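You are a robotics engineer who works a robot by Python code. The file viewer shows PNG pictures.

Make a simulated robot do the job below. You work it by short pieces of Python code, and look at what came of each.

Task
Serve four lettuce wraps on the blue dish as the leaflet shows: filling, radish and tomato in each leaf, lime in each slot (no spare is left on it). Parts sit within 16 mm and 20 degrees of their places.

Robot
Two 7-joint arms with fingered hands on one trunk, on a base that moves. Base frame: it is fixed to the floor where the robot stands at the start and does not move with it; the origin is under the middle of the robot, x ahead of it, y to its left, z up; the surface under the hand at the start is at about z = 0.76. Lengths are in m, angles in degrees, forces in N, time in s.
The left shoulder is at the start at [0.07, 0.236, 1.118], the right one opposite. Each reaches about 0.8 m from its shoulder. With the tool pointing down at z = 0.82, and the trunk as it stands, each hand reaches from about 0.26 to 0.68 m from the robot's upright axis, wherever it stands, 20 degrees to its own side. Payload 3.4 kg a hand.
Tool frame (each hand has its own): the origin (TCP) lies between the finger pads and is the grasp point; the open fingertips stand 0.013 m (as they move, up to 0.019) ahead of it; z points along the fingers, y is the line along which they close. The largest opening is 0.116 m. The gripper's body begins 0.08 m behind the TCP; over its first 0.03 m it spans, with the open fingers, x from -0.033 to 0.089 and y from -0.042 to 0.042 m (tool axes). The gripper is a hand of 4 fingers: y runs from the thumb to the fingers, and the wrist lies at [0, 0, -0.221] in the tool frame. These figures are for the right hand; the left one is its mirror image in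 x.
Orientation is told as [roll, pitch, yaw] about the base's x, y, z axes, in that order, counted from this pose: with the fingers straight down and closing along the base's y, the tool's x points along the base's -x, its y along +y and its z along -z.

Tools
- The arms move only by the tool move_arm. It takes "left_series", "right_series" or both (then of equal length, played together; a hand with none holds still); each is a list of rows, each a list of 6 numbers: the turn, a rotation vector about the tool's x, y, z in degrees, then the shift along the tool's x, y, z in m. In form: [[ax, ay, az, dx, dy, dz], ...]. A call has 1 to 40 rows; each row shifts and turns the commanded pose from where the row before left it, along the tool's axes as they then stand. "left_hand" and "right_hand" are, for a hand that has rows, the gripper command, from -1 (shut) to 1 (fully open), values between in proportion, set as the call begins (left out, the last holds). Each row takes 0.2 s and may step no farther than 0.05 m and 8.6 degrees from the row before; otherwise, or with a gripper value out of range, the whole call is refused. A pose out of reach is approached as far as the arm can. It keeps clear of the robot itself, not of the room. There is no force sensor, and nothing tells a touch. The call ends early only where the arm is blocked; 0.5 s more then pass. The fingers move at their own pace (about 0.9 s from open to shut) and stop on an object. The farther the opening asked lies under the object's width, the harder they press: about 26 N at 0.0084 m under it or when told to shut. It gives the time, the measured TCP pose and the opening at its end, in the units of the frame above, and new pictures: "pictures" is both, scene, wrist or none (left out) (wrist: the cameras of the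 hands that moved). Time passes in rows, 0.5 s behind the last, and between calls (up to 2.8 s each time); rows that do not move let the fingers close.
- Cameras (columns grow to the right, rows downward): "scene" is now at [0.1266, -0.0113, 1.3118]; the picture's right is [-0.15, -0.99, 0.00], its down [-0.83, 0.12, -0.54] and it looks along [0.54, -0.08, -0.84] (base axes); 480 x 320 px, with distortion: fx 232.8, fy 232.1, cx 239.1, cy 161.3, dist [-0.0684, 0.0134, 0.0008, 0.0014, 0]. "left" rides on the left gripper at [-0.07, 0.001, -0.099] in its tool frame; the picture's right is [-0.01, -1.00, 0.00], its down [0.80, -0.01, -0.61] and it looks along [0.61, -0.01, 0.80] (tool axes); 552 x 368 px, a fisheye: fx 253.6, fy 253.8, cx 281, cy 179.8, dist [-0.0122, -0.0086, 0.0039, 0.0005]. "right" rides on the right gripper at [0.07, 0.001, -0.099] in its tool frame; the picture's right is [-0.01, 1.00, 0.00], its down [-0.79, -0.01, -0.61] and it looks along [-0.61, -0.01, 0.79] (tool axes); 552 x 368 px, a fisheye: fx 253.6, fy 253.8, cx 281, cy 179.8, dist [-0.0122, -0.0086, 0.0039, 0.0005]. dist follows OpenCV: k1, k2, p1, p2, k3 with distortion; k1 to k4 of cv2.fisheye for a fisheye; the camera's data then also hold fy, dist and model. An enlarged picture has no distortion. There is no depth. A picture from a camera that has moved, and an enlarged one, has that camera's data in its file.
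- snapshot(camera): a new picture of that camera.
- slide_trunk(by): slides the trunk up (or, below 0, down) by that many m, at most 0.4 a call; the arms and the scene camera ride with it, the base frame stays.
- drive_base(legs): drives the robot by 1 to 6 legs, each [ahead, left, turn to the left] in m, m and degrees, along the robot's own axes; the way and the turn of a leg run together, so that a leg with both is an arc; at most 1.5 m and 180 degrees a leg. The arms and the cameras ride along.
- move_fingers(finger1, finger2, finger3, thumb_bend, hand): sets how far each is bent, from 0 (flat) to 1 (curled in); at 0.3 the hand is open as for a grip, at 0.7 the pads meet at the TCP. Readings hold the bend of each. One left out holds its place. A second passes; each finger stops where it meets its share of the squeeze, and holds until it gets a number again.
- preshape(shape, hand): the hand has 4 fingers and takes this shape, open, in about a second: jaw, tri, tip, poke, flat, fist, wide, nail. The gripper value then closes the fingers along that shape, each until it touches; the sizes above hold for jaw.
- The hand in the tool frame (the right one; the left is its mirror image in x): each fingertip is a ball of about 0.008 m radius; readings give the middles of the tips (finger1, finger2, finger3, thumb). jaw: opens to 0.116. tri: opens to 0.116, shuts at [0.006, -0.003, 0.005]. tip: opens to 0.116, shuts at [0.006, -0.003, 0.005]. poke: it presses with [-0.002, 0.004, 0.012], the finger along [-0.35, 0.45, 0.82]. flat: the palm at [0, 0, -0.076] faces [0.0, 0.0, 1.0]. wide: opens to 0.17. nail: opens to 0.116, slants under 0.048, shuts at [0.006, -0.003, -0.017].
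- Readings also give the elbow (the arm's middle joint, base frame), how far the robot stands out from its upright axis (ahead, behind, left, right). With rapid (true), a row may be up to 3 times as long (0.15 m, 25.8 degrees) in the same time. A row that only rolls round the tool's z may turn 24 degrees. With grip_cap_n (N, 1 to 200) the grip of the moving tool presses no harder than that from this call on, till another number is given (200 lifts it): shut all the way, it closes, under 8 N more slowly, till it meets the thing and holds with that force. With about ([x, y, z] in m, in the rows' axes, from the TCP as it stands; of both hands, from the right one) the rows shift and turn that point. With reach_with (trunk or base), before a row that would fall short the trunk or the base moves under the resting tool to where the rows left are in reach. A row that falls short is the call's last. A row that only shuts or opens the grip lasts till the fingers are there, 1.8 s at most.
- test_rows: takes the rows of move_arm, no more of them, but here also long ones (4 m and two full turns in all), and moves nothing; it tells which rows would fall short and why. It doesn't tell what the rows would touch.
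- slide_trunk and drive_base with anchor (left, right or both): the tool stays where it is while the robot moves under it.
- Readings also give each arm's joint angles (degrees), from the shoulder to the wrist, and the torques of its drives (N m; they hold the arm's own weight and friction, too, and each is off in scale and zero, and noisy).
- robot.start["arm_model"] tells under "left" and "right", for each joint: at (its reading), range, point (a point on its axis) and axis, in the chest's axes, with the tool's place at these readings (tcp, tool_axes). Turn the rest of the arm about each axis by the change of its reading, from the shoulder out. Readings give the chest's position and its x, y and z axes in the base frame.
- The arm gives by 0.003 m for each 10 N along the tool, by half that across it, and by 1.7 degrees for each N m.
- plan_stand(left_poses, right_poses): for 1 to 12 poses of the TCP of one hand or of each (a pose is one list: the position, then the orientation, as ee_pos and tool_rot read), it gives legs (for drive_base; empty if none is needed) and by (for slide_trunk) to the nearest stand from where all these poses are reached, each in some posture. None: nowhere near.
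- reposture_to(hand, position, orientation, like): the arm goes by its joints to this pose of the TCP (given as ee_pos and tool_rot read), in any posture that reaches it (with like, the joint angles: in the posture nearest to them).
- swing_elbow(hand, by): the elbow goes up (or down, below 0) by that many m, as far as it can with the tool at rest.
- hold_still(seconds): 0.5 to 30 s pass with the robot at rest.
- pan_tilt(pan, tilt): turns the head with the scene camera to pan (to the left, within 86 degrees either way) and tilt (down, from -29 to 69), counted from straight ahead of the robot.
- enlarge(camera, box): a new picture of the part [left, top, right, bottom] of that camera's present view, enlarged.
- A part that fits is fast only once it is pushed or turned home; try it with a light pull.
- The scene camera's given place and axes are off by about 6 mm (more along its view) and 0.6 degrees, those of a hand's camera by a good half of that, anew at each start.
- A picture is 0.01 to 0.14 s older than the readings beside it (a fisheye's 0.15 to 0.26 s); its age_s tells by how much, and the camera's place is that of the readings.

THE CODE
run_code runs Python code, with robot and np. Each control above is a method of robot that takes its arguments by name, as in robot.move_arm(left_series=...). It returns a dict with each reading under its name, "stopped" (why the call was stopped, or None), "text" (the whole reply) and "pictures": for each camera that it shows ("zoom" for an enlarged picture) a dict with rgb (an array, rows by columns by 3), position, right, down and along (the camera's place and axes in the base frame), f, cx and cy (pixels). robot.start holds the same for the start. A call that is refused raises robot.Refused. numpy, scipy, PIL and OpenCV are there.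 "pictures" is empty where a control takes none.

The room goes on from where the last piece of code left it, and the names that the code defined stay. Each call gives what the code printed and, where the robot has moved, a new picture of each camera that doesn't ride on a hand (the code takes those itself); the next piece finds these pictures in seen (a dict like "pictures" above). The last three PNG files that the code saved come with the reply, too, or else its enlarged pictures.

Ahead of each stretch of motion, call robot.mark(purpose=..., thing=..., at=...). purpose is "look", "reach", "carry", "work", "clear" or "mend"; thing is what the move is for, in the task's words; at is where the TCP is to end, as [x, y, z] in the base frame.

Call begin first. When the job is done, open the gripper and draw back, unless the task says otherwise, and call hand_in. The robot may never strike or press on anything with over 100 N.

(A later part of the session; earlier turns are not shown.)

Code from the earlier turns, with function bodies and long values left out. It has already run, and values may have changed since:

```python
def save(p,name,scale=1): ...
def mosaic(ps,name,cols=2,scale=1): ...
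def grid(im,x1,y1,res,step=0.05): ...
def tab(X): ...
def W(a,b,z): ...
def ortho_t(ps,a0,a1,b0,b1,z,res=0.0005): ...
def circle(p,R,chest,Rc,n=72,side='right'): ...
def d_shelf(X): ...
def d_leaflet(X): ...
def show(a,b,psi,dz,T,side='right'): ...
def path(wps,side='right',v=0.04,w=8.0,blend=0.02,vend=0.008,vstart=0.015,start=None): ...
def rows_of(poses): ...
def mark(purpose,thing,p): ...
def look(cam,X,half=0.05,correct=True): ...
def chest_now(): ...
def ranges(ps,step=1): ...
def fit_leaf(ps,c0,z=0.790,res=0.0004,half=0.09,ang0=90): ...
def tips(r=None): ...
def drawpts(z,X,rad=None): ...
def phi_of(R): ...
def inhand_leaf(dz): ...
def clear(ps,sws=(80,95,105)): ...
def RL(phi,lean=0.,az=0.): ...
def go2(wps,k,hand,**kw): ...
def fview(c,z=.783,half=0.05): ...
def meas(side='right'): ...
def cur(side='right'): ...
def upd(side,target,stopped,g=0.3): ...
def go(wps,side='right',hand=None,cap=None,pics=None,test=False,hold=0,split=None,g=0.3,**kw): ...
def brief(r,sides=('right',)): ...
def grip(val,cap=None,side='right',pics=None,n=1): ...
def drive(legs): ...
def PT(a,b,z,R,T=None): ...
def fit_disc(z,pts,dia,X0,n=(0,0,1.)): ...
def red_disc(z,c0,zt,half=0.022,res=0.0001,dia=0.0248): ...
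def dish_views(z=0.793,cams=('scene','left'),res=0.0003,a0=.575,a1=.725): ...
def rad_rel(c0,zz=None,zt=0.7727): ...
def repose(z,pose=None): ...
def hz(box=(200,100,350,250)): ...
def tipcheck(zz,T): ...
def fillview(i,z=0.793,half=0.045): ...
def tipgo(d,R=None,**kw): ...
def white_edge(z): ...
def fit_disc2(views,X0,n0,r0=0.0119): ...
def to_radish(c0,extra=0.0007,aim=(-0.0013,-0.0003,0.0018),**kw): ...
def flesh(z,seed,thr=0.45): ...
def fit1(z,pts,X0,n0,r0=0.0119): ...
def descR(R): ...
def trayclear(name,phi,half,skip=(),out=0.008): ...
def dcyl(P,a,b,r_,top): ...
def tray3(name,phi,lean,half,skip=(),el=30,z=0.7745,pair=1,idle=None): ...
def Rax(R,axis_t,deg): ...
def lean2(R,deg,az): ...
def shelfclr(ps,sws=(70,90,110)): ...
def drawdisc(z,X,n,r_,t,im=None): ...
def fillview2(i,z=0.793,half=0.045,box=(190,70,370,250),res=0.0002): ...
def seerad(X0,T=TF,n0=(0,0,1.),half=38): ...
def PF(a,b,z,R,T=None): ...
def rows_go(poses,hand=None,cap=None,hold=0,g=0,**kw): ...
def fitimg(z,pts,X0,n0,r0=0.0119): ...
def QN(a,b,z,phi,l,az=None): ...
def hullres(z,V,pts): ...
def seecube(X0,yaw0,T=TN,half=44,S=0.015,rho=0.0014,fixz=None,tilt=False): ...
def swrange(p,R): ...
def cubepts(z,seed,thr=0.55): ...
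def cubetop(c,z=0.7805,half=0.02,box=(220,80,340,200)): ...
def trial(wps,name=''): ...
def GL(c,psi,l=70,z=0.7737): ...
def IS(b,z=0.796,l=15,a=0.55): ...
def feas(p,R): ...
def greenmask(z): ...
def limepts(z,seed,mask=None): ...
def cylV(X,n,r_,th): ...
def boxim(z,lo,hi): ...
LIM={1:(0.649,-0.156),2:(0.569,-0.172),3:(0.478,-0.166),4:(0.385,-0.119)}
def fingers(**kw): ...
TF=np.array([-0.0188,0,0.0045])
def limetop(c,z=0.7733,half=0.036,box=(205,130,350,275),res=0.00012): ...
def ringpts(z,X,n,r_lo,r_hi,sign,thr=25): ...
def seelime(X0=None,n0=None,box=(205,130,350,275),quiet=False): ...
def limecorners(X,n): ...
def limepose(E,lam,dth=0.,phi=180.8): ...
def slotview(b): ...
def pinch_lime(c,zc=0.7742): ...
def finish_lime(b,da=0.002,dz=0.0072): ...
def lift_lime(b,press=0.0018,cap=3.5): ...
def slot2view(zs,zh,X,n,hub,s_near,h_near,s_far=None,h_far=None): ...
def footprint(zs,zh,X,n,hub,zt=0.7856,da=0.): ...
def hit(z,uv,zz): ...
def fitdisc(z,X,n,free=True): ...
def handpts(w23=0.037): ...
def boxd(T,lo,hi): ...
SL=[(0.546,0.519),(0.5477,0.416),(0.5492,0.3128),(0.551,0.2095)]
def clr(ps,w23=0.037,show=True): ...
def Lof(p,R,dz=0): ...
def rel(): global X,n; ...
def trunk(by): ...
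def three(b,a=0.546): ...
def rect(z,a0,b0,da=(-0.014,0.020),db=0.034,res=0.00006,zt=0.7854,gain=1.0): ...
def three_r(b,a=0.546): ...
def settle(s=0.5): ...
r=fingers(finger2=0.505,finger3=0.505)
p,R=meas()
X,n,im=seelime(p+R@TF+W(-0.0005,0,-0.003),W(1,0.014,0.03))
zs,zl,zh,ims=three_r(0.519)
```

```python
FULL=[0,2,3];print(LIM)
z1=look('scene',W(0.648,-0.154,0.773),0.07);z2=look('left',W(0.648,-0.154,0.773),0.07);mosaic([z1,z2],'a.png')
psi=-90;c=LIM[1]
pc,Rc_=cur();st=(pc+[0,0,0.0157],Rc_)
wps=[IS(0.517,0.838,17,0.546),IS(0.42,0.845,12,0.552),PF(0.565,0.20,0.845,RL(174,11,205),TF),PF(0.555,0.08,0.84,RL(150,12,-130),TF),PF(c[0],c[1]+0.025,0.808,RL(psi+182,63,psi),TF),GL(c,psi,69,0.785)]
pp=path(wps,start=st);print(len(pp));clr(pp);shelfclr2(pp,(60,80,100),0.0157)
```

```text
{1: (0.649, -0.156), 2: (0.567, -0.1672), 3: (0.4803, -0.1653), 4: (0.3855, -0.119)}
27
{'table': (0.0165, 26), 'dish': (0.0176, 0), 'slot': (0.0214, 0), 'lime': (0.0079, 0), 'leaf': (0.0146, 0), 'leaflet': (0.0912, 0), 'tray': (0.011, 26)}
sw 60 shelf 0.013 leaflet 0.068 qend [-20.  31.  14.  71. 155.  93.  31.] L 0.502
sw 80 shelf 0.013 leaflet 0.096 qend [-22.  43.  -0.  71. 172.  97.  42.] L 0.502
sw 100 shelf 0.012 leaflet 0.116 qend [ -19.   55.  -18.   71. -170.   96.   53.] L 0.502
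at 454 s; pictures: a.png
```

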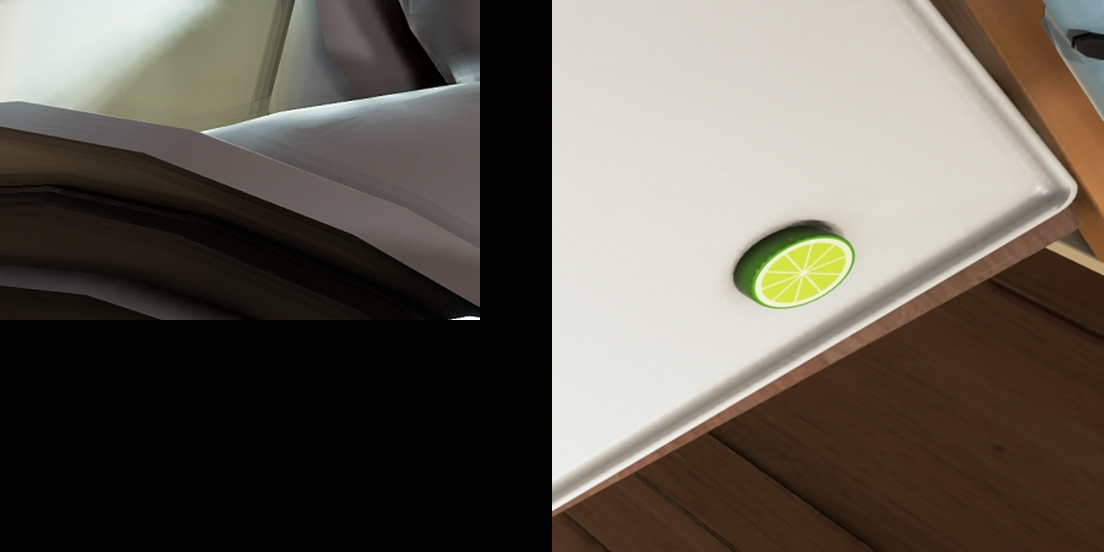

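```python
print(hit(z2,(804-552,272),0.7735).round(4))
for psi in (-95,-90,-80,-70,-60):
    q=GL(c,psi,69,0.775);print(psi);shelfclr2([q],(50,65,80),0.0157)
r=trunk(0.0157)
for psi in (-90,-80):
    wps=[IS(0.517,0.838,16,0.546),IS(0.42,0.845,11,0.552),PF(0.565,0.20,0.845,RL(174,11,205),TF),PF(0.57,0.08,0.84,RL(150,12,-130),TF),PF(c[0]-0.025*np.cos(np.radians(psi)),c[1]+0.025,0.808,RL(psi+182,63,psi),TF),GL(c,psi,69,0.785)]
    pp=go(wps,test=True)
```

```text
[ 0.6472 -0.1608  0.7735]
-95
sw 50 shelf 0.138 leaflet 0.058 qend [-13.  28.  19.  63. 149.  92.  30.] L 0.521
sw 65 shelf 0.131 leaflet 0.080 qend [-15.  36.   7.  63. 163.  96.  37.] L 0.521
sw 80 shelf 0.121 leaflet 0.099 qend [-15.  44.  -5.  63. 176.  97.  44.] L 0.521
-90
sw 50 shelf 0.145 leaflet 0.061 qend [-17.  25.  20.  68. 146.  89.  28.] L 0.510
sw 65 shelf 0.142 leaflet 0.083 qend [-19.  34.  10.  68. 159.  93.  35.] L 0.510
sw 80 shelf 0.133 leaflet 0.103 qend [-20.  43.  -2.  68. 172.  95.  43.] L 0.510
-80
sw 50 shelf 0.160 leaflet 0.069 qend [-23.  20.  24.  76. 139.  81.  24.] L 0.490
sw 65 shelf 0.158 leaflet 0.093 qend [-27.  30.  14.  76. 151.  86.  32.] L 0.490
sw 80 shelf 0.155 leaflet 0.112 qend [-28.  39.   3.  76. 163.  90.  40.] L 0.490
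-70
sw 50 shelf 0.177 leaflet 0.079 qend [-28.  15.  28.  82. 133.  71.  21.] L 0.474
sw 65 shelf 0.176 leaflet 0.104 qend [-33.  24.  18.  82. 142.  77.  28.] L 0.474
sw 80 shelf 0.174 leaflet 0.124 qend [-35.  34.   9.  82. 153.  82.  36.] L 0.474
-60
sw 50 shelf 0.195 leaflet 0.089 qend [-32.   9.  33.  86. 126.  57.  18.] L 0.462
sw 65 shelf 0.195 leaflet 0.111 qend [-37.  18.  23.  86. 134.  65.  25.] L 0.462
sw 80 shelf 0.194 leaflet 0.128 qend [-41.  28.  14.  86. 142.  71.  33.] L 0.462
  t 454.6  right [0.5649 0.5168 0.8096] gap 0.0849 q [60.1, 16.7, -84.7, 48.0, -85.3, 77.1, -23.9] elbow [0.553 0.252 1.129]
26 rows: every row is in reach
26 rows: every row is in reach
at 455 s; pictures: scene
```

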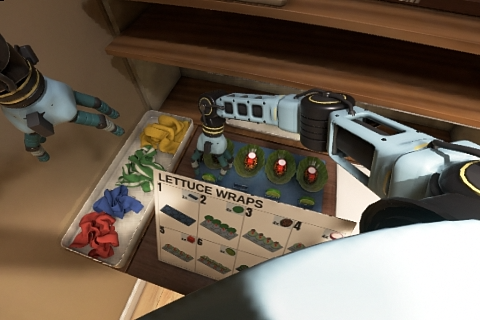

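```python
psi=-78;c=(0.648,-0.155)
wps=[IS(0.517,0.838,16,0.546),IS(0.42,0.845,11,0.552),PF(0.565,0.20,0.845,RL(174,11,205),TF),PF(0.57,0.08,0.84,RL(152,12,-125),TF),PF(c[0]-0.025*np.cos(np.radians(psi)),c[1]+0.025,0.808,RL(psi+182,63,psi),TF),GL(c,psi,69,0.785)]
pp=path(wps);clr(pp);shelfclr2(pp,(65,80))
mark('reach','lime',GL(c,psi,69)[0])
r=go(wps,cap=10,hold=2)
X,n,im=seelime(W(c[0],c[1],0.7735),np.array([0,0,1.]));im2,zz=limetop(c);mosaic([im,im2],'a.png');print(tab(tips()).round(4),r['right_joint torques'])
```

```text
{'table': (0.0165, 26), 'dish': (0.0176, 0), 'slot': (0.0214, 0), 'lime': (0.0079, 0), 'leaf': (0.0146, 0), 'leaflet': (0.0912, 0), 'tray': (0.011, 26)}
sw 65 shelf 0.014 leaflet 0.075 qend [-30.  29.  16.  82. 150.  87.  29.] L 0.474
sw 80 shelf 0.014 leaflet 0.096 qend [-33.  39.   7.  82. 161.  90.  37.] L 0.474
28 rows; err mm [0.7 1.5 0.8] deg [ 0.1  0.1 -0.3] swivel 152
  t 460.9  right [ 0.6492 -0.156   0.805 ] gap 0.0849 q [37.5, 73.4, -112.2, 82.0, -141.8, 82.9, 80.3] elbow [ 0.549 -0.017  1.177]
face centre [ 0.6463 -0.1497  0.7769] normal [-0.039 -0.04   0.998] | in hand: h 8.5 ahead -4.5 y 1.5 angle 70.7 ny 0.048 pts 87 res 0.44
[[ 0.6022 -0.1766  0.8208]
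 [ 0.6128 -0.1618  0.785 ]
 [ 0.6847 -0.1462  0.7857]
 [ 0.7001 -0.1561  0.8207]] [4.13, 8.56, 1.29, -0.26, -0.09, 0.86, 0.0]
at 461 s; pictures: scene, a.png
```

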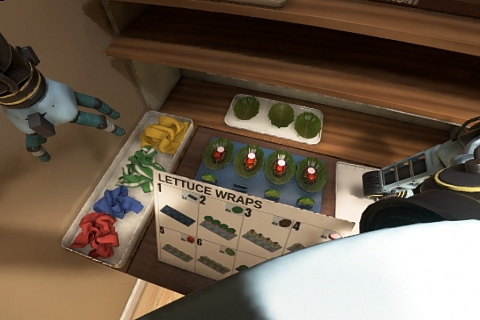

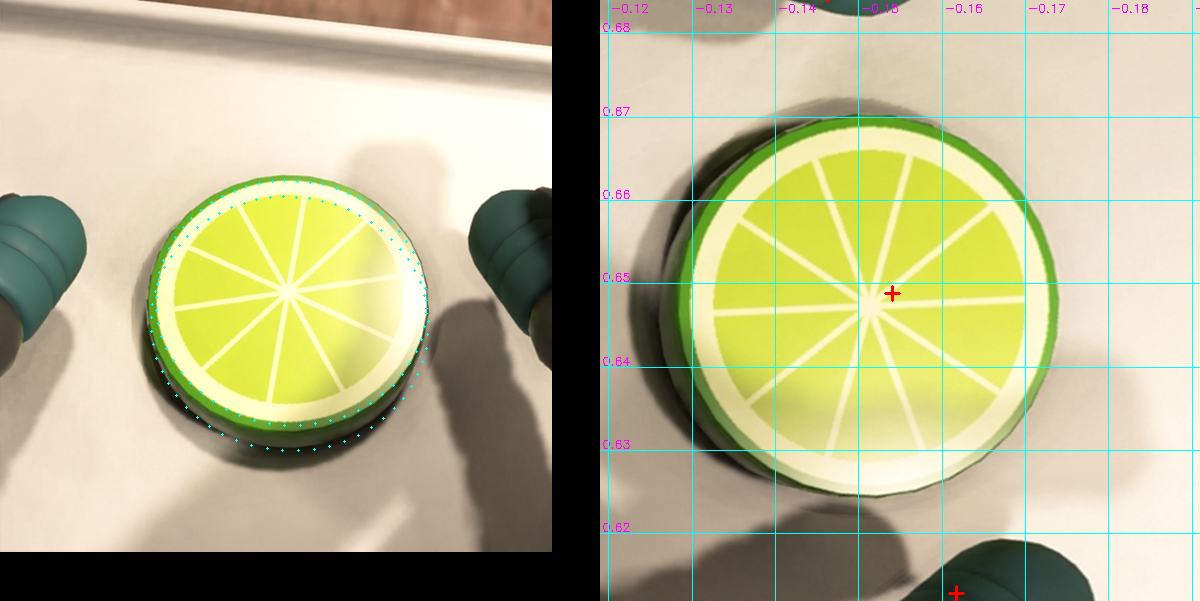

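```python
c=(0.6473,-0.1510)
pinch_lime(c,zc=0.7738)
```

```text
3 rows; err mm [-1.6  1.1  0.1] deg [ 0.1 -0.  -0. ] swivel 153
  t 462.1  right [ 0.6459 -0.1526  0.7931] gap 0.0849 q [36.3, 70.7, -112.2, 79.2, -141.1, 82.3, 81.0] elbow [ 0.549 -0.012  1.166]
wrist torque [3.38, 7.84, 0.85, -0.54, -0.07, 0.76, 0.09] [[ 0.6095 -0.1586  0.773 ]
 [ 0.6814 -0.1428  0.7738]]
t 462.9  fingers [0.41, 0.55, 0.54, 0.42] [[0.0185, 0.0502, 0.0043], [-0.0194, 0.0304, 0.005], [-0.0194, -0.0305, 0.0044], [0.0185, -0.0498, 0.0041]] 0.0849
[[ 0.5988 -0.1733  0.8088]
 [ 0.6155 -0.1566  0.7732]
 [ 0.675  -0.1436  0.7734]
 [ 0.6967 -0.1527  0.8089]] [3.6, 8.97, 0.81, -0.39, -0.05, 0.79, 0.03]
at 463 s; pictures: scene, a.png
```

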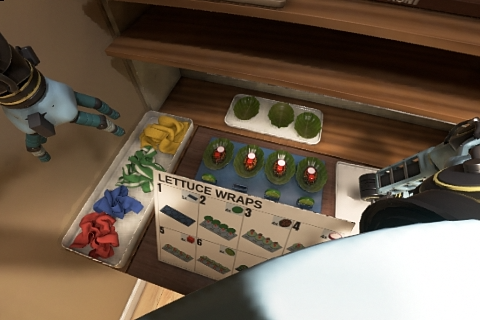

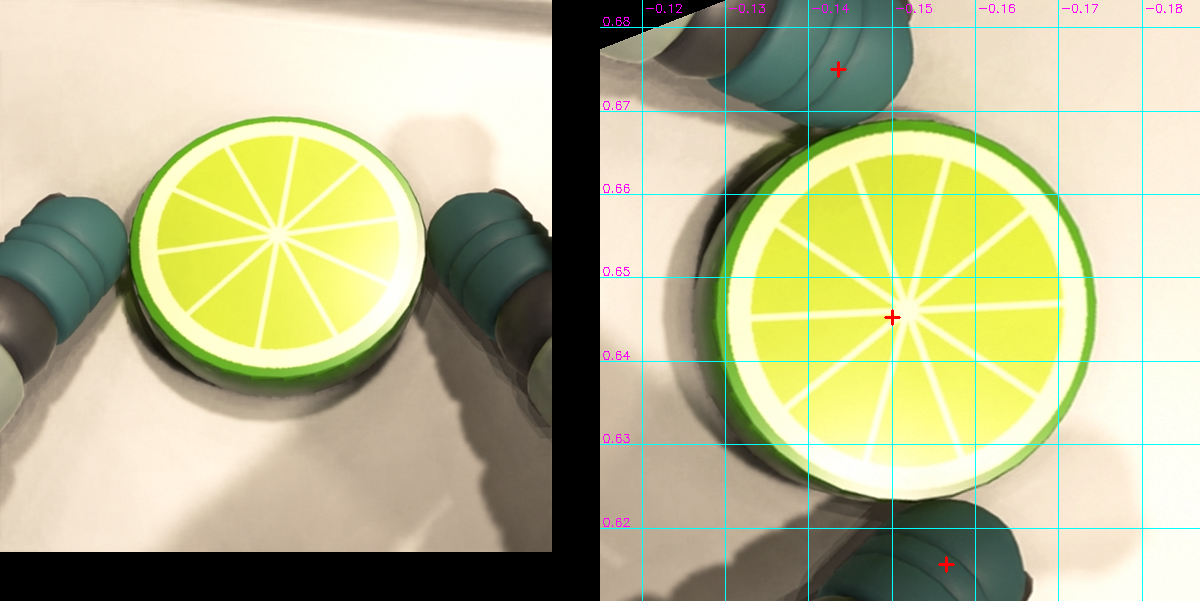

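```python
r=fingers(finger2=0.560,finger3=0.560)
im,zz=limetop(c);mosaic([zz,im],'a.png');print(tab(tips()).round(4),r['right_joint torques'])
X,n,im=seelime(W(0.646,-0.1518,0.7735),np.array([0,0,1.]))
```

```text
t 464.0  fingers [0.41, 0.56, 0.55, 0.42] [[0.0185, 0.0502, 0.0043], [-0.0191, 0.0283, 0.0054], [-0.0186, -0.029, 0.0053], [0.0185, -0.0498, 0.0041]] 0.0849
[[ 0.5988 -0.1732  0.8089]
 [ 0.6176 -0.1565  0.7735]
 [ 0.6738 -0.1449  0.7739]
 [ 0.6966 -0.1526  0.809 ]] [3.68, 8.36, 0.86, -0.45, -0.11, 0.72, 0.03]
face centre [ 0.6458 -0.1515  0.7736] normal [-0.066  0.022  0.998] | in hand: h 0.1 ahead 0.8 y 0.0 angle 66.9 ny 0.061 pts 88 res 0.53
at 464 s; pictures: scene, a.png
```

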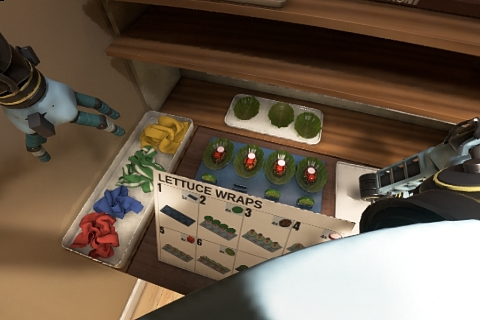

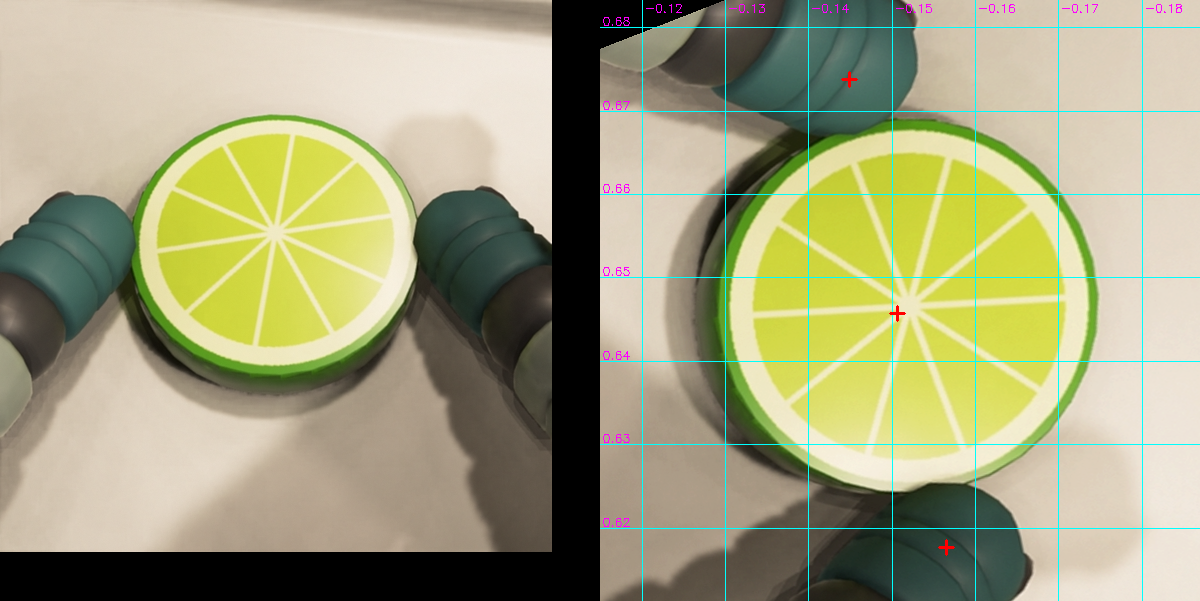

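```python
lift_lime(0.416,cap=4.0)
```

```text
8 rows; err mm [-1.3  1.1 -0.8]
  t 465.9  right [ 0.6461 -0.1526  0.8122] gap 0.0849 q [37.8, 75.0, -111.6, 84.9, -142.5, 84.5, 80.5] elbow [ 0.546 -0.022  1.182]
[[0.0185, 0.0502, 0.0043], [-0.019, 0.03, 0.0051], [-0.0193, -0.0301, 0.0048], [0.0185, -0.0498, 0.0041]] [3.86, 8.65, 1.34, -0.26, -0.02, 0.85, 0.0]
face centre [ 0.6458 -0.1508  0.7942] normal [-0.041 -0.049  0.998] | in hand: h -1.6 ahead 0.4 y -0.0 angle 71.1 ny 0.051 pts 86 res 0.51
at 466 s; pictures: scene, a.png
```

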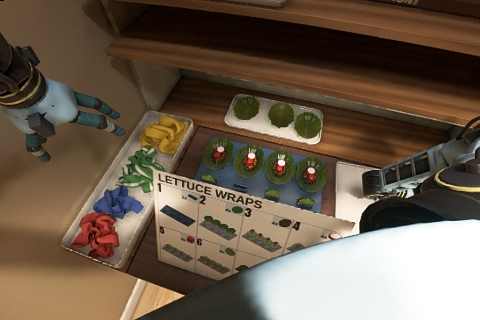

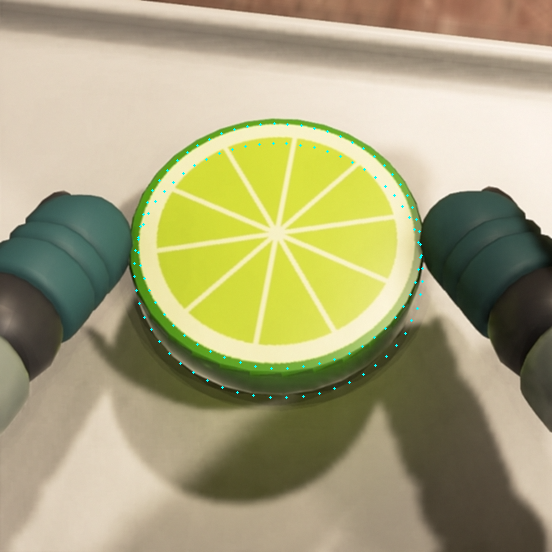

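```python
wps=[PF(0.64,-0.13,0.822,RL(psi+182,60,psi),TF),PF(0.575,0.0,0.85,RL(135,22,-98),TF),PF(0.562,0.20,0.853,RL(174,11,205),TF),IS(0.34,0.853,11,0.548),IS(0.410,0.835,19,0.546),IS(0.4155,0.8155,25,0.5455)]
pp=go(wps,test=True,vend=0.004);clr(pp,0.030);shelfclr2(pp,(70,90,110,130,150))
clr([IS(0.416,0.798,25,0.547)],0.037)
# lowest point of the carried slice against the standing limes
m=9
for p_,R_ in pp:
    t=tab(p_+R_@TF)
    for k in FULL: m=min(m,np.hypot(np.maximum(abs(t[0]-SL[k][0])-0.016,0),max(np.hypot(t[1]-SL[k][1],t[2]-0.796)-0.048,0)))
print(m)
```

```text
23 rows: every row is in reach
{'table': (0.0251, 0), 'dish': (0.0191, 23), 'slot': (0.0217, 23), 'lime': (0.0236, 18), 'leaf': (0.0093, 23), 'leaflet': (0.0827, 8), 'tray': (0.0196, 0)}
sw 70 shelf 0.012 leaflet 0.086 qend [  43.   36.  -65.   75. -100.   83.  -20.] L 0.492
sw 90 shelf 0.010 leaflet 0.123 qend [ 59.  39. -91.  75. -83.  72. -20.] L 0.492
sw 110 shelf 0.007 leaflet 0.125 qend [  75.   36. -116.   75.  -66.   60.  -23.] L 0.492
sw 130 shelf 0.005 leaflet 0.125 qend [  87.   29. -138.   75.  -45.   51.  -31.] L 0.492
sw 150 shelf 0.005 leaflet 0.125 qend [  95.   18. -156.   75.  -20.   45.  -44.] L 0.492
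{'table': (0.0136, 0), 'dish': (0.0016, 0), 'slot': (0.0081, 0), 'lime': (0.0244, 0), 'leaf': (-0.0011, 0), 'leaflet': (0.0857, 0), 'tray': (0.246, 0)}
0.009032826436535482
at 466 s; pictures: scene
```

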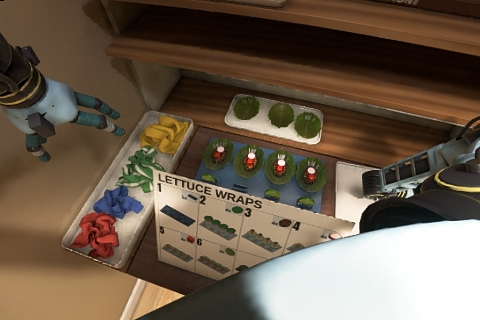

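```python
wps=[PF(0.64,-0.13,0.822,RL(psi+182,60,psi),TF),PF(0.572,0.0,0.85,RL(135,22,-98),TF),PF(0.556,0.20,0.854,RL(174,9,205),TF),IS(0.335,0.854,9,0.545),IS(0.408,0.834,15,0.543),IS(0.4155,0.8150,23,0.5445)]
pp=go(wps,test=True,vend=0.004);clr(pp,0.030);shelfclr2(pp,(70,90,120,150));shelfclr2(pp[-1:],(70,90,120,150));shelfclr2(pp[:10],(120,150))
clr([IS(0.416,0.80,23,0.546)],0.037)
m=9
for p_,R_ in pp:
    t=tab(p_+R_@TF)
    for k in FULL: m=min(m,np.hypot(np.maximum(abs(t[0]-SL[k][0])-0.016,0),max(np.hypot(t[1]-SL[k][1],t[2]-0.796)-0.048,0)))
print(m)
```

```text
23 rows: every row is in reach
{'table': (0.0251, 0), 'dish': (0.0198, 23), 'slot': (0.0212, 23), 'lime': (0.0226, 18), 'leaf': (0.0103, 23), 'leaflet': (0.0839, 7), 'tray': (0.0196, 0)}
sw 70 shelf 0.019 leaflet 0.087 qend [  43.   37.  -66.   78. -102.   82.  -18.] L 0.485
sw 90 shelf 0.015 leaflet 0.116 qend [ 60.  40. -91.  78. -86.  71. -17.] L 0.485
sw 120 shelf 0.007 leaflet 0.116 qend [  83.   33. -128.   78.  -59.   54.  -23.] L 0.485
sw 150 shelf 0.009 leaflet 0.116 qend [  96.   18. -156.   78.  -22.   42.  -42.] L 0.485
sw 70 shelf 0.019 leaflet 0.087 qend [  43.   37.  -66.   78. -102.   82.  -18.] L 0.485
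sw 90 shelf 0.015 leaflet 0.125 qend [ 60.  40. -91.  78. -86.  71. -17.] L 0.485
sw 120 shelf 0.010 leaflet 0.134 qend [  83.   33. -128.   78.  -59.   54.  -23.] L 0.485
sw 150 shelf 0.009 leaflet 0.134 qend [  96.   18. -156.   78.  -22.   42.  -42.] L 0.485
sw 120 shelf 0.049 leaflet 0.134 qend [-114.   74.   67.  123. -119.   67.   18.] L 0.328
sw 150 shelf 0.049 leaflet 0.135 qend [ 161.   66.  136.  123. -110.   45.   31.] L 0.328
{'table': (0.0168, 0), 'dish': (0.0048, 0), 'slot': (0.0097, 0), 'lime': (0.0252, 0), 'leaf': (0.0016, 0), 'leaflet': (0.0854, 0), 'tray': (0.2467, 0)}
0.010122960232693178
at 466 s; pictures: scene
```

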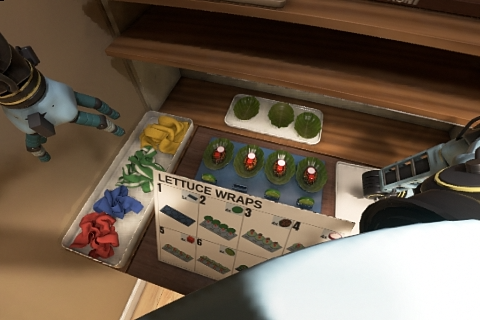

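```python
mark('carry','lime',IS(0.416,0.798,23,0.547)[0])
r=go(wps,cap=4.0,vend=0.004,hold=3,g=0)
X,n,im=seelime();limecorners(X,n);zs,zl,zh,ims=three_r(0.416,0.5477);mosaic([zs,zl,zh,im],'b.png');print(r['right_fingertips'])
```

```text
26 rows; err mm [-1.8  0.5 -0.9] deg [-0.1  0.1 -0.1] swivel 87
  t 471.2  right [0.5617 0.4163 0.8109] gap 0.0849 q [57.0, 40.6, -87.7, 79.5, -88.2, 71.6, -16.1] elbow [0.587 0.148 1.144]
face centre [0.543  0.4165 0.8118] normal [0.951 0.02  0.307] | in hand: h 0.4 ahead 2.9 y -0.4 angle 49.0 ny -0.007 pts 90 res 0.07
theta 17.9 yaw 1.2 far corner [0.55   0.4166 0.7899] near corner [0.5424 0.4165 0.7875]
t=0.458
t=0.224
t=-1.334
[[0.0185, 0.0502, 0.0043], [-0.0191, 0.0301, 0.0034], [-0.0193, -0.0301, 0.0048], [0.0185, -0.0498, 0.0041]]
at 471 s; pictures: scene, a.png, b.png
```

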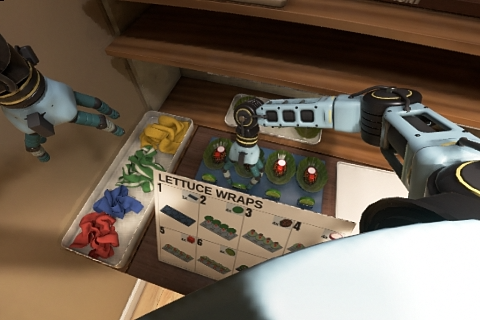

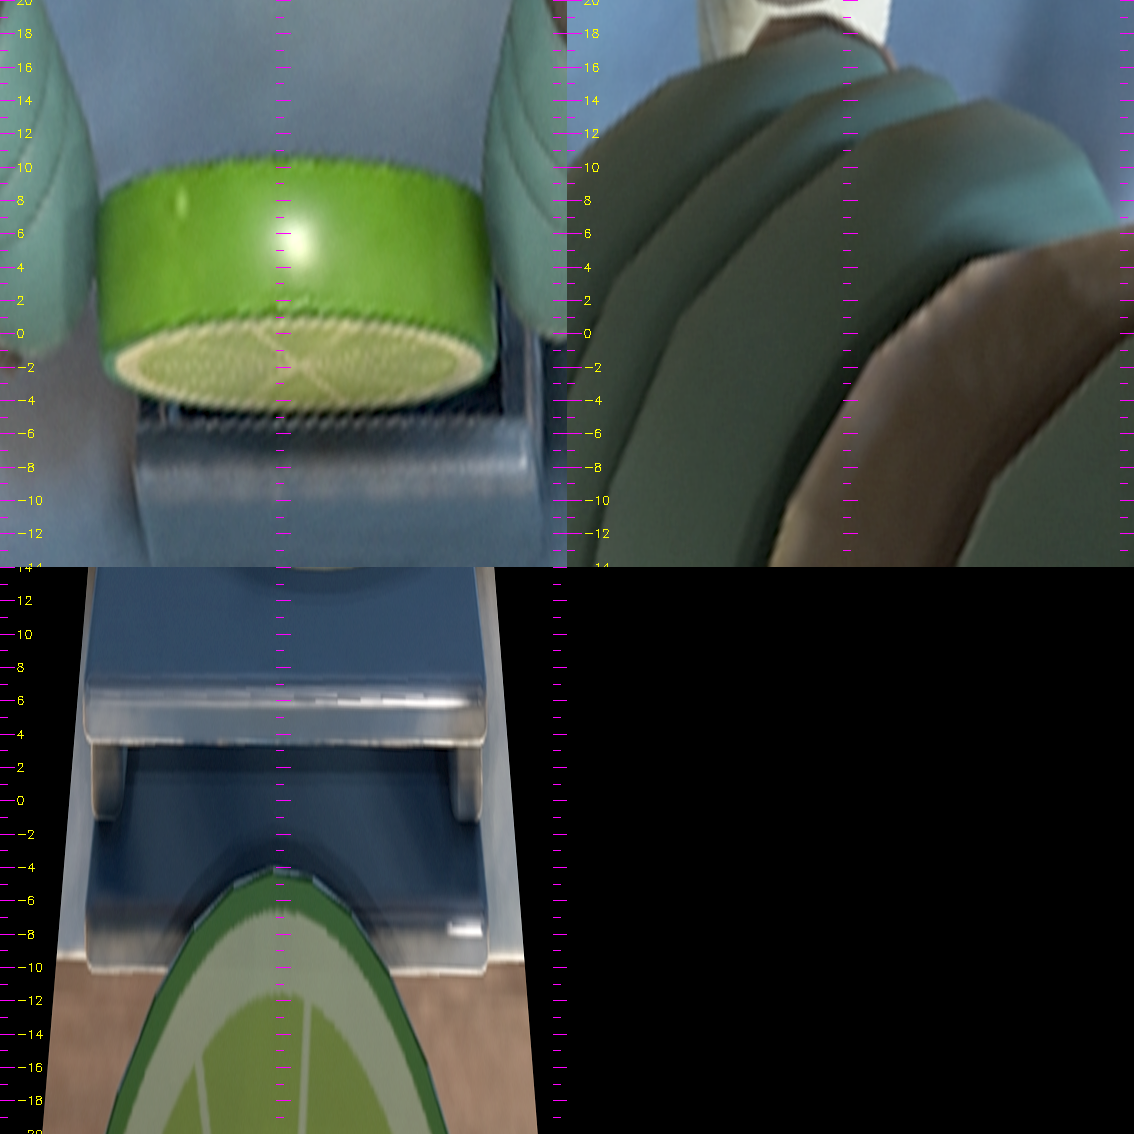

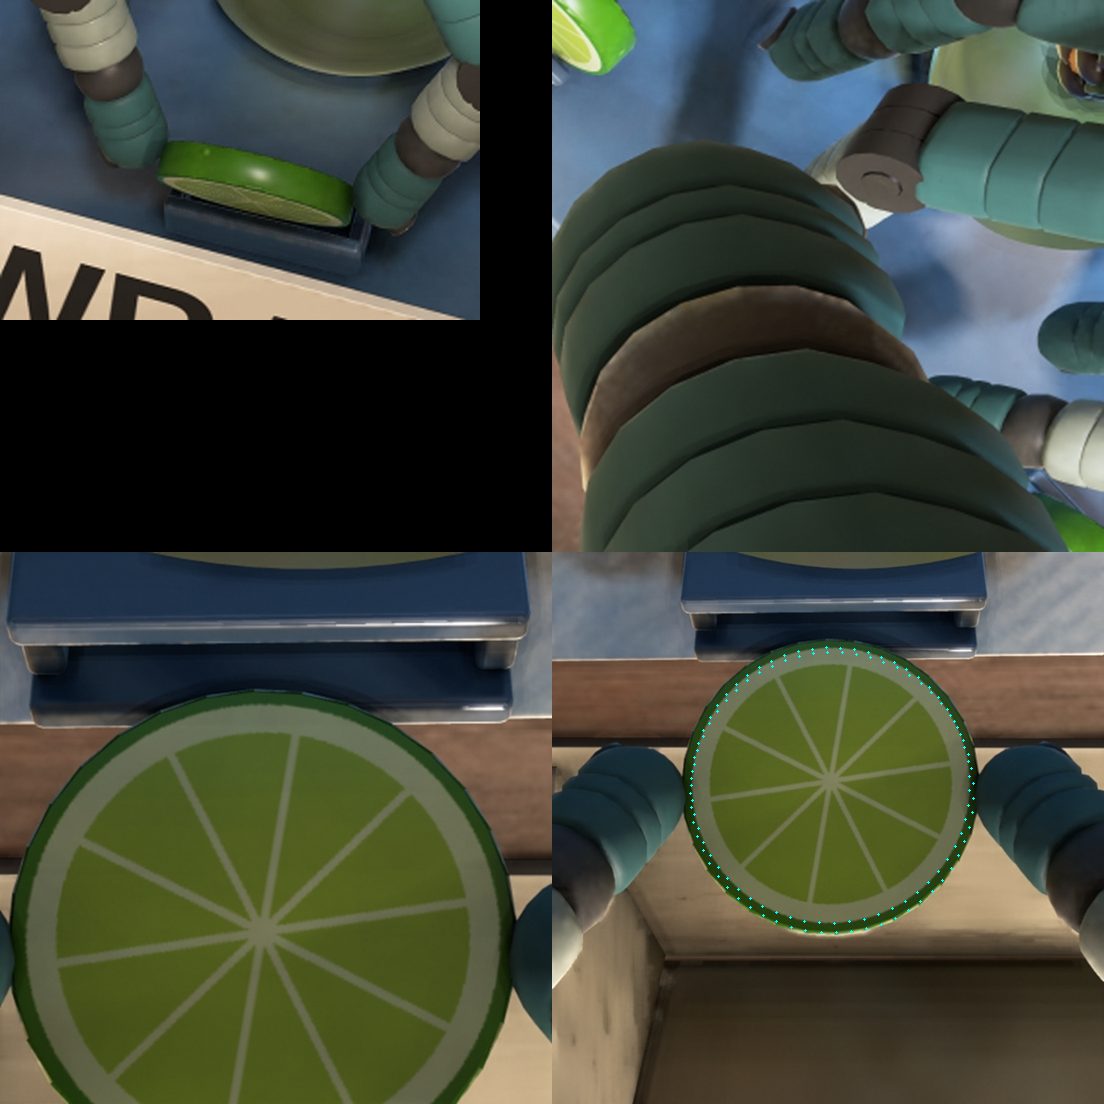

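```python
def two_r(b,a):
    zs=look('scene',W(a,b,0.797),0.028);zh=hz((235,130,325,220));mosaic([rect(zs,a,b,gain=1.3),rect(zh,a,b,da=(-0.020,0.014))],'a.png');return zs,zh
pc,Rc_=cur()
r=rows_go([(pc+W(0.0007,0,0.0003),Rc_),(pc+W(0.0013,0,0.0003),Rc_)],cap=4.0,hold=2)
X,n,im=seelime();limecorners(X,n);zs,zh=two_r(0.416,0.5477)
```

```text
4 rows; err mm [-1.3  0.1 -0.9]
  t 472.0  right [0.5635 0.4159 0.8112] gap 0.0849 q [57.1, 40.9, -87.6, 79.5, -88.1, 71.8, -16.3] elbow [0.589 0.144 1.143]
face centre [0.5448 0.4161 0.8121] normal [0.95  0.022 0.311] | in hand: h 0.4 ahead 2.9 y -0.4 angle 48.9 ny -0.011 pts 90 res 0.10
theta 18.1 yaw 1.3 far corner [0.5519 0.4162 0.7902] near corner [0.5443 0.4161 0.7877]
t=0.458
t=-1.346
at 472 s; pictures: scene, a.png
```

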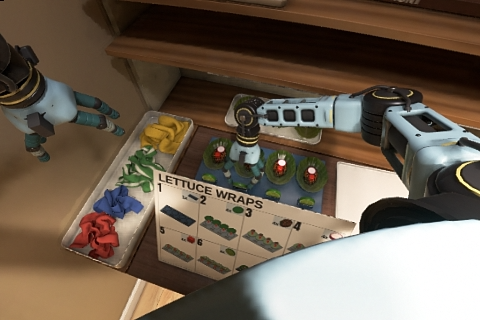

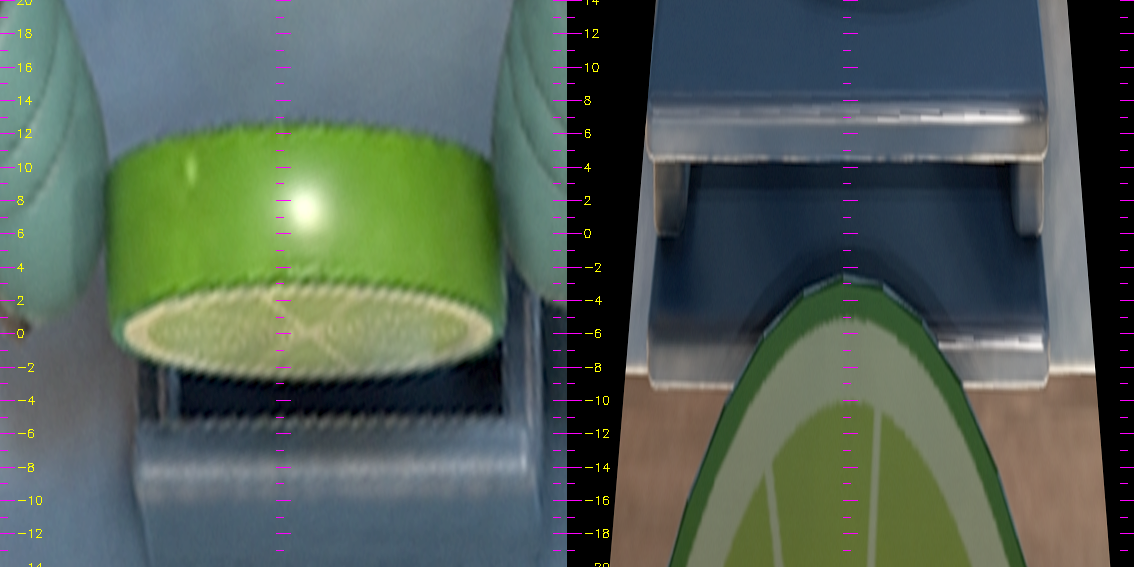

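```python
r=trunk(-0.0027);settle();X,n,im=seelime();limecorners(X,n);zs,zh=two_r(0.416,0.5477)
```

```text
t 472.7  right [0.5631 0.4163 0.809 ] gap 0.0849 q [56.9, 40.5, -87.7, 79.0, -88.1, 71.6, -16.5] elbow [0.587 0.149 1.144]
face centre [0.5442 0.4164 0.8099] normal [0.947 0.021 0.319] | in hand: h 0.5 ahead 2.9 y -0.4 angle 48.3 ny -0.007 pts 90 res 0.14
theta 18.6 yaw 1.3 far corner [0.5516 0.4165 0.7881] near corner [0.544  0.4163 0.7855]
t=0.458
t=-1.379
at 473 s; pictures: scene, a.png
```

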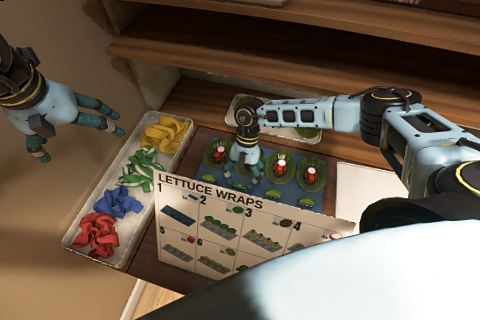

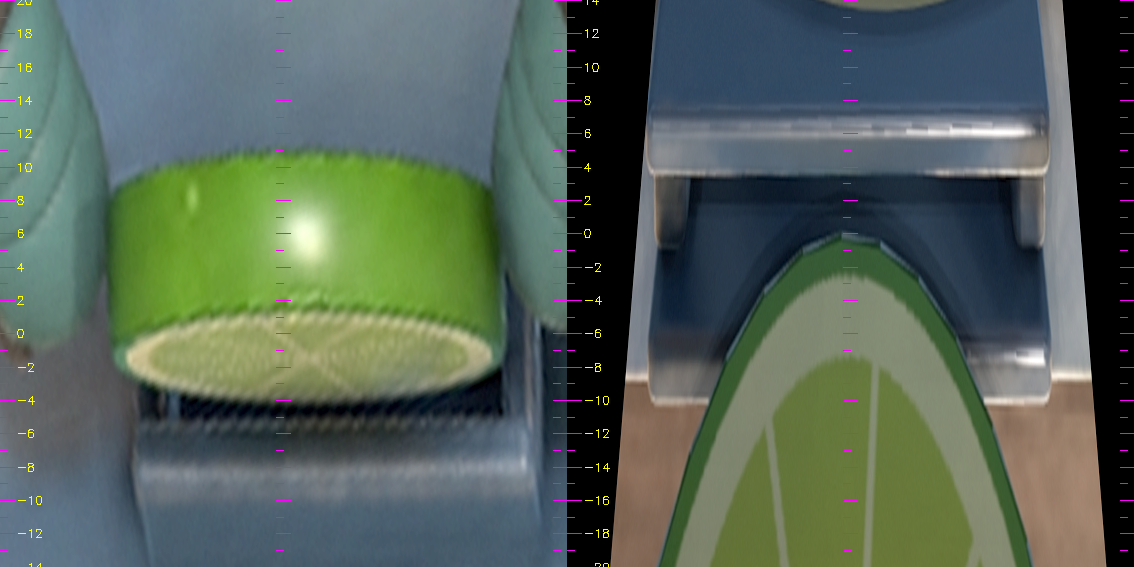

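```python
r=trunk(-0.0023);settle();X,n,im=seelime();limecorners(X,n);zs,zh=two_r(0.416,0.5477)
```

```text
t 474.0  right [0.564  0.4155 0.807 ] gap 0.0849 q [57.5, 40.7, -88.3, 79.4, -87.7, 71.4, -16.3] elbow [0.588 0.144 1.141]
face centre [0.5453 0.4156 0.8075] normal [0.949 0.021 0.316] | in hand: h 0.4 ahead 2.9 y -0.4 angle 48.5 ny -0.007 pts 90 res 0.10
theta 18.4 yaw 1.3 far corner [0.5525 0.4157 0.7857] near corner [0.5449 0.4156 0.7832]
t=0.460
t=-1.429
at 475 s; pictures: scene, a.png
```

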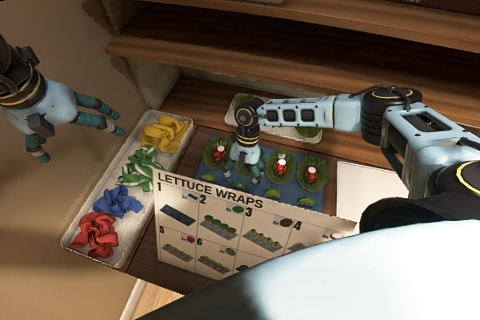

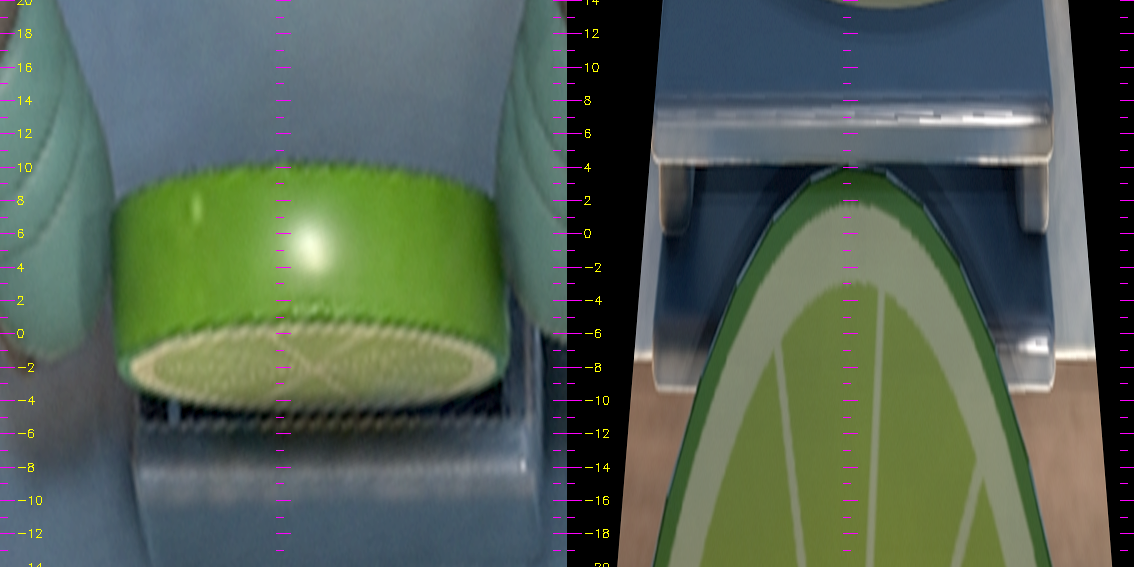

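```python
r=trunk(-0.0012);settle();X,n,im=seelime();limecorners(X,n);zs,zh=two_r(0.416,0.5477)
```

```text
t 475.3  right [0.5633 0.4161 0.8057] gap 0.0849 q [57.4, 40.6, -88.3, 79.1, -87.7, 71.3, -16.5] elbow [0.591 0.146 1.142]
face centre [0.5445 0.4163 0.8066] normal [0.947 0.027 0.321] | in hand: h 0.5 ahead 2.9 y -0.5 angle 48.2 ny -0.012 pts 90 res 0.14
theta 18.7 yaw 1.6 far corner [0.5519 0.4165 0.7848] near corner [0.5443 0.4163 0.7822]
t=0.460
t=-1.436
at 476 s; pictures: scene, a.png
```

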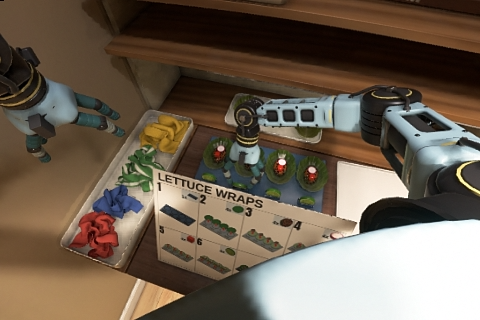

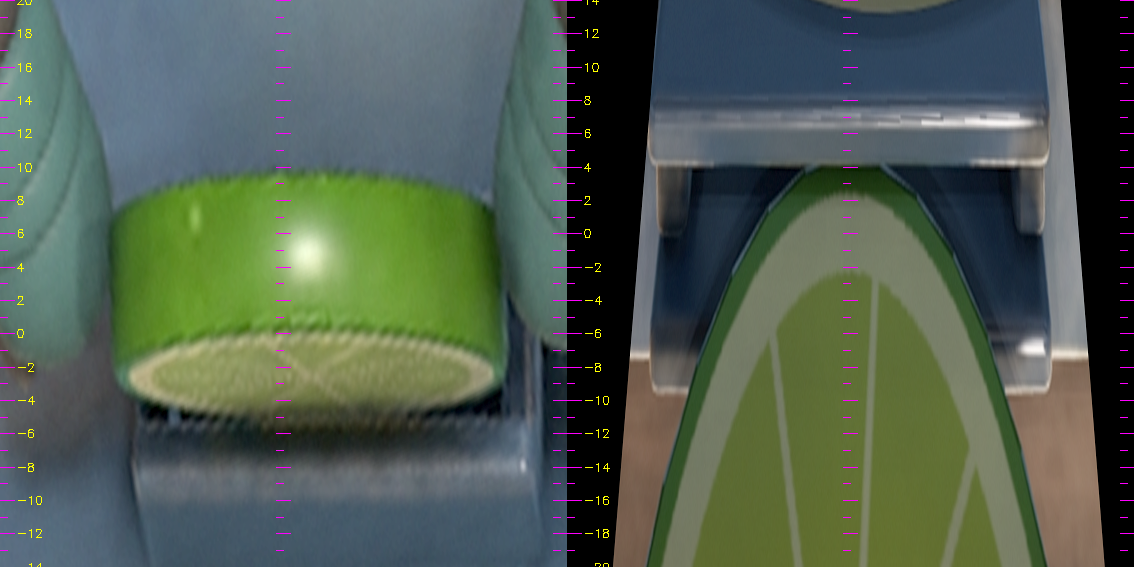

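```python
print(tab(tips()).round(4));t0=tab(cur()[0]+cur()[1]@TF);print(t0)
for lam in (14,17,20,23):
    for z_ in (0.808,0.80): print(lam,z_,end=' ');clr([IS(0.416,z_,lam,0.5525)],0.031)
z1=look('scene',W(0.60,0.40,0.80),0.06);z2=hz((60,20,500,300));mosaic([z1,z2],'a.png')
o=grid(ortho_t([z1],0.55,0.67,0.33,0.48,0.80,0.0002),0.67,0.48,0.0002,0.01);save({'rgb':o},'b.png')
```

```text
[[0.5793 0.3661 0.7946]
 [0.5448 0.3858 0.8101]
 [0.5432 0.4459 0.8088]
 [0.578  0.4661 0.7946]]
[0.5458 0.4155 0.8091]
14 0.808 {'table': (0.0304, 0), 'dish': (0.0184, 0), 'slot': (0.0145, 0), 'lime': (0.0348, 0), 'leaf': (0.0026, 0), 'leaflet': (0.0943, 0), 'tray': (0.2496, 0)}
14 0.8 {'table': (0.0224, 0), 'dish': (0.0104, 0), 'slot': (0.0068, 0), 'lime': (0.0311, 0), 'leaf': (0.0012, 0), 'leaflet': (0.0916, 0), 'tray': (0.2481, 0)}
17 0.808 {'table': (0.0285, 0), 'dish': (0.0165, 0), 'slot': (0.0145, 0), 'lime': (0.0348, 0), 'leaf': (0.0029, 0), 'leaflet': (0.0943, 0), 'tray': (0.2492, 0)}
17 0.8 {'table': (0.0205, 0), 'dish': (0.0085, 0), 'slot': (0.0068, 0), 'lime': (0.0312, 0), 'leaf': (-0.0002, 0), 'leaflet': (0.0916, 0), 'tray': (0.2477, 0)}
20 0.808 {'table': (0.0266, 0), 'dish': (0.0146, 0), 'slot': (0.0145, 0), 'lime': (0.0347, 0), 'leaf': (0.0031, 0), 'leaflet': (0.0943, 0), 'tray': (0.2488, 0)}
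20 0.8 {'table': (0.0186, 0), 'dish': (0.0066, 0), 'slot': (0.0068, 0), 'lime': (0.0312, 0), 'leaf': (-0.001, 0), 'leaflet': (0.0916, 0), 'tray': (0.2472, 0)}
23 0.808 {'table': (0.0248, 0), 'dish': (0.0128, 0), 'slot': (0.0145, 0), 'lime': (0.0347, 0), 'leaf': (0.0014, 0), 'leaflet': (0.0943, 0), 'tray': (0.2483, 0)}
23 0.8 {'table': (0.0168, 0), 'dish': (0.0048, 0), 'slot': (0.0068, 0), 'lime': (0.0312, 0), 'leaf': (-0.0026, 0), 'leaflet': (0.0916, 0), 'tray': (0.2467, 0)}
at 476 s; pictures: a.png, b.png
```

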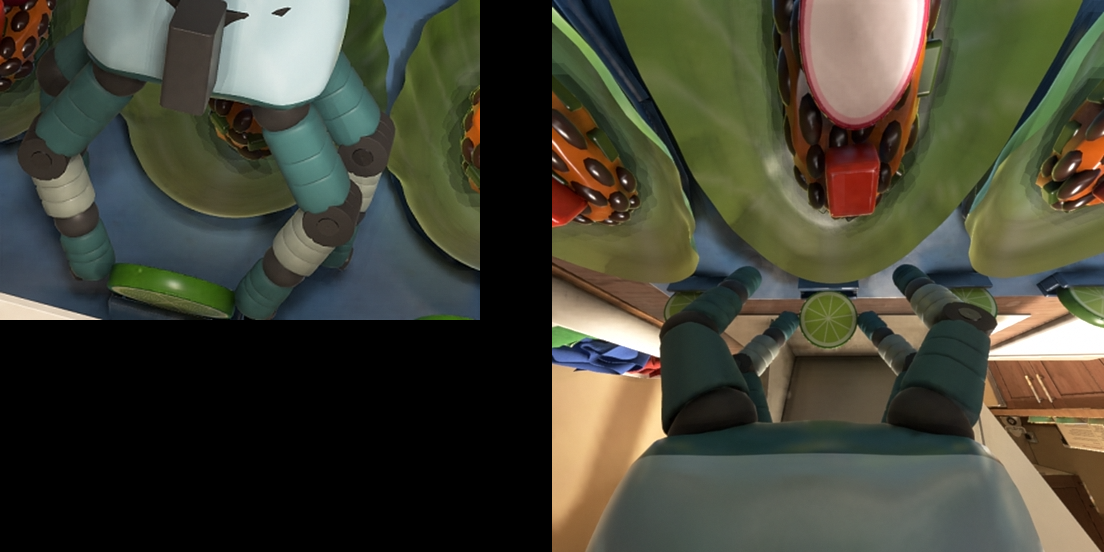

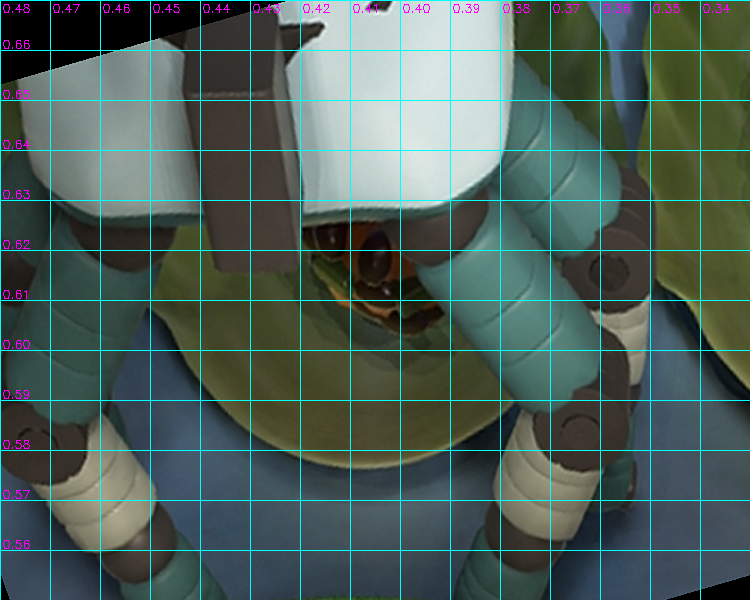

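```python
pc,Rc_=cur();t0=tab(pc+Rc_@TF)
r=rows_go([IS(t0[1]+0.0002,t0[2]-0.0005*s,23-2.5*s,t0[0]+0.0042*s) for s in (0.2,0.5,0.8,1.0)],cap=4.0,hold=2)
X,n,im=seelime(n0=W(0.985,0.02,0.17));limecorners(X,n);zs,zh=two_r(0.416,0.5477)
```

```text
6 rows; err mm [ 0.2  0.4 -0.5]
  t 477.0  right [0.5694 0.4163 0.8057] gap 0.0849 q [58.0, 41.1, -88.9, 80.5, -90.0, 70.5, -14.7] elbow [0.593 0.147 1.143]
face centre [0.5497 0.4165 0.8055] normal [0.991 0.017 0.129] | in hand: h 0.7 ahead 3.1 y -0.4 angle 61.9 ny -0.004 pts 80 res 0.07
theta 7.4 yaw 1.0 far corner [0.5527 0.4166 0.7827] near corner [0.5448 0.4164 0.7816]
t=0.460
t=-1.405
at 477 s; pictures: scene, a.png
```

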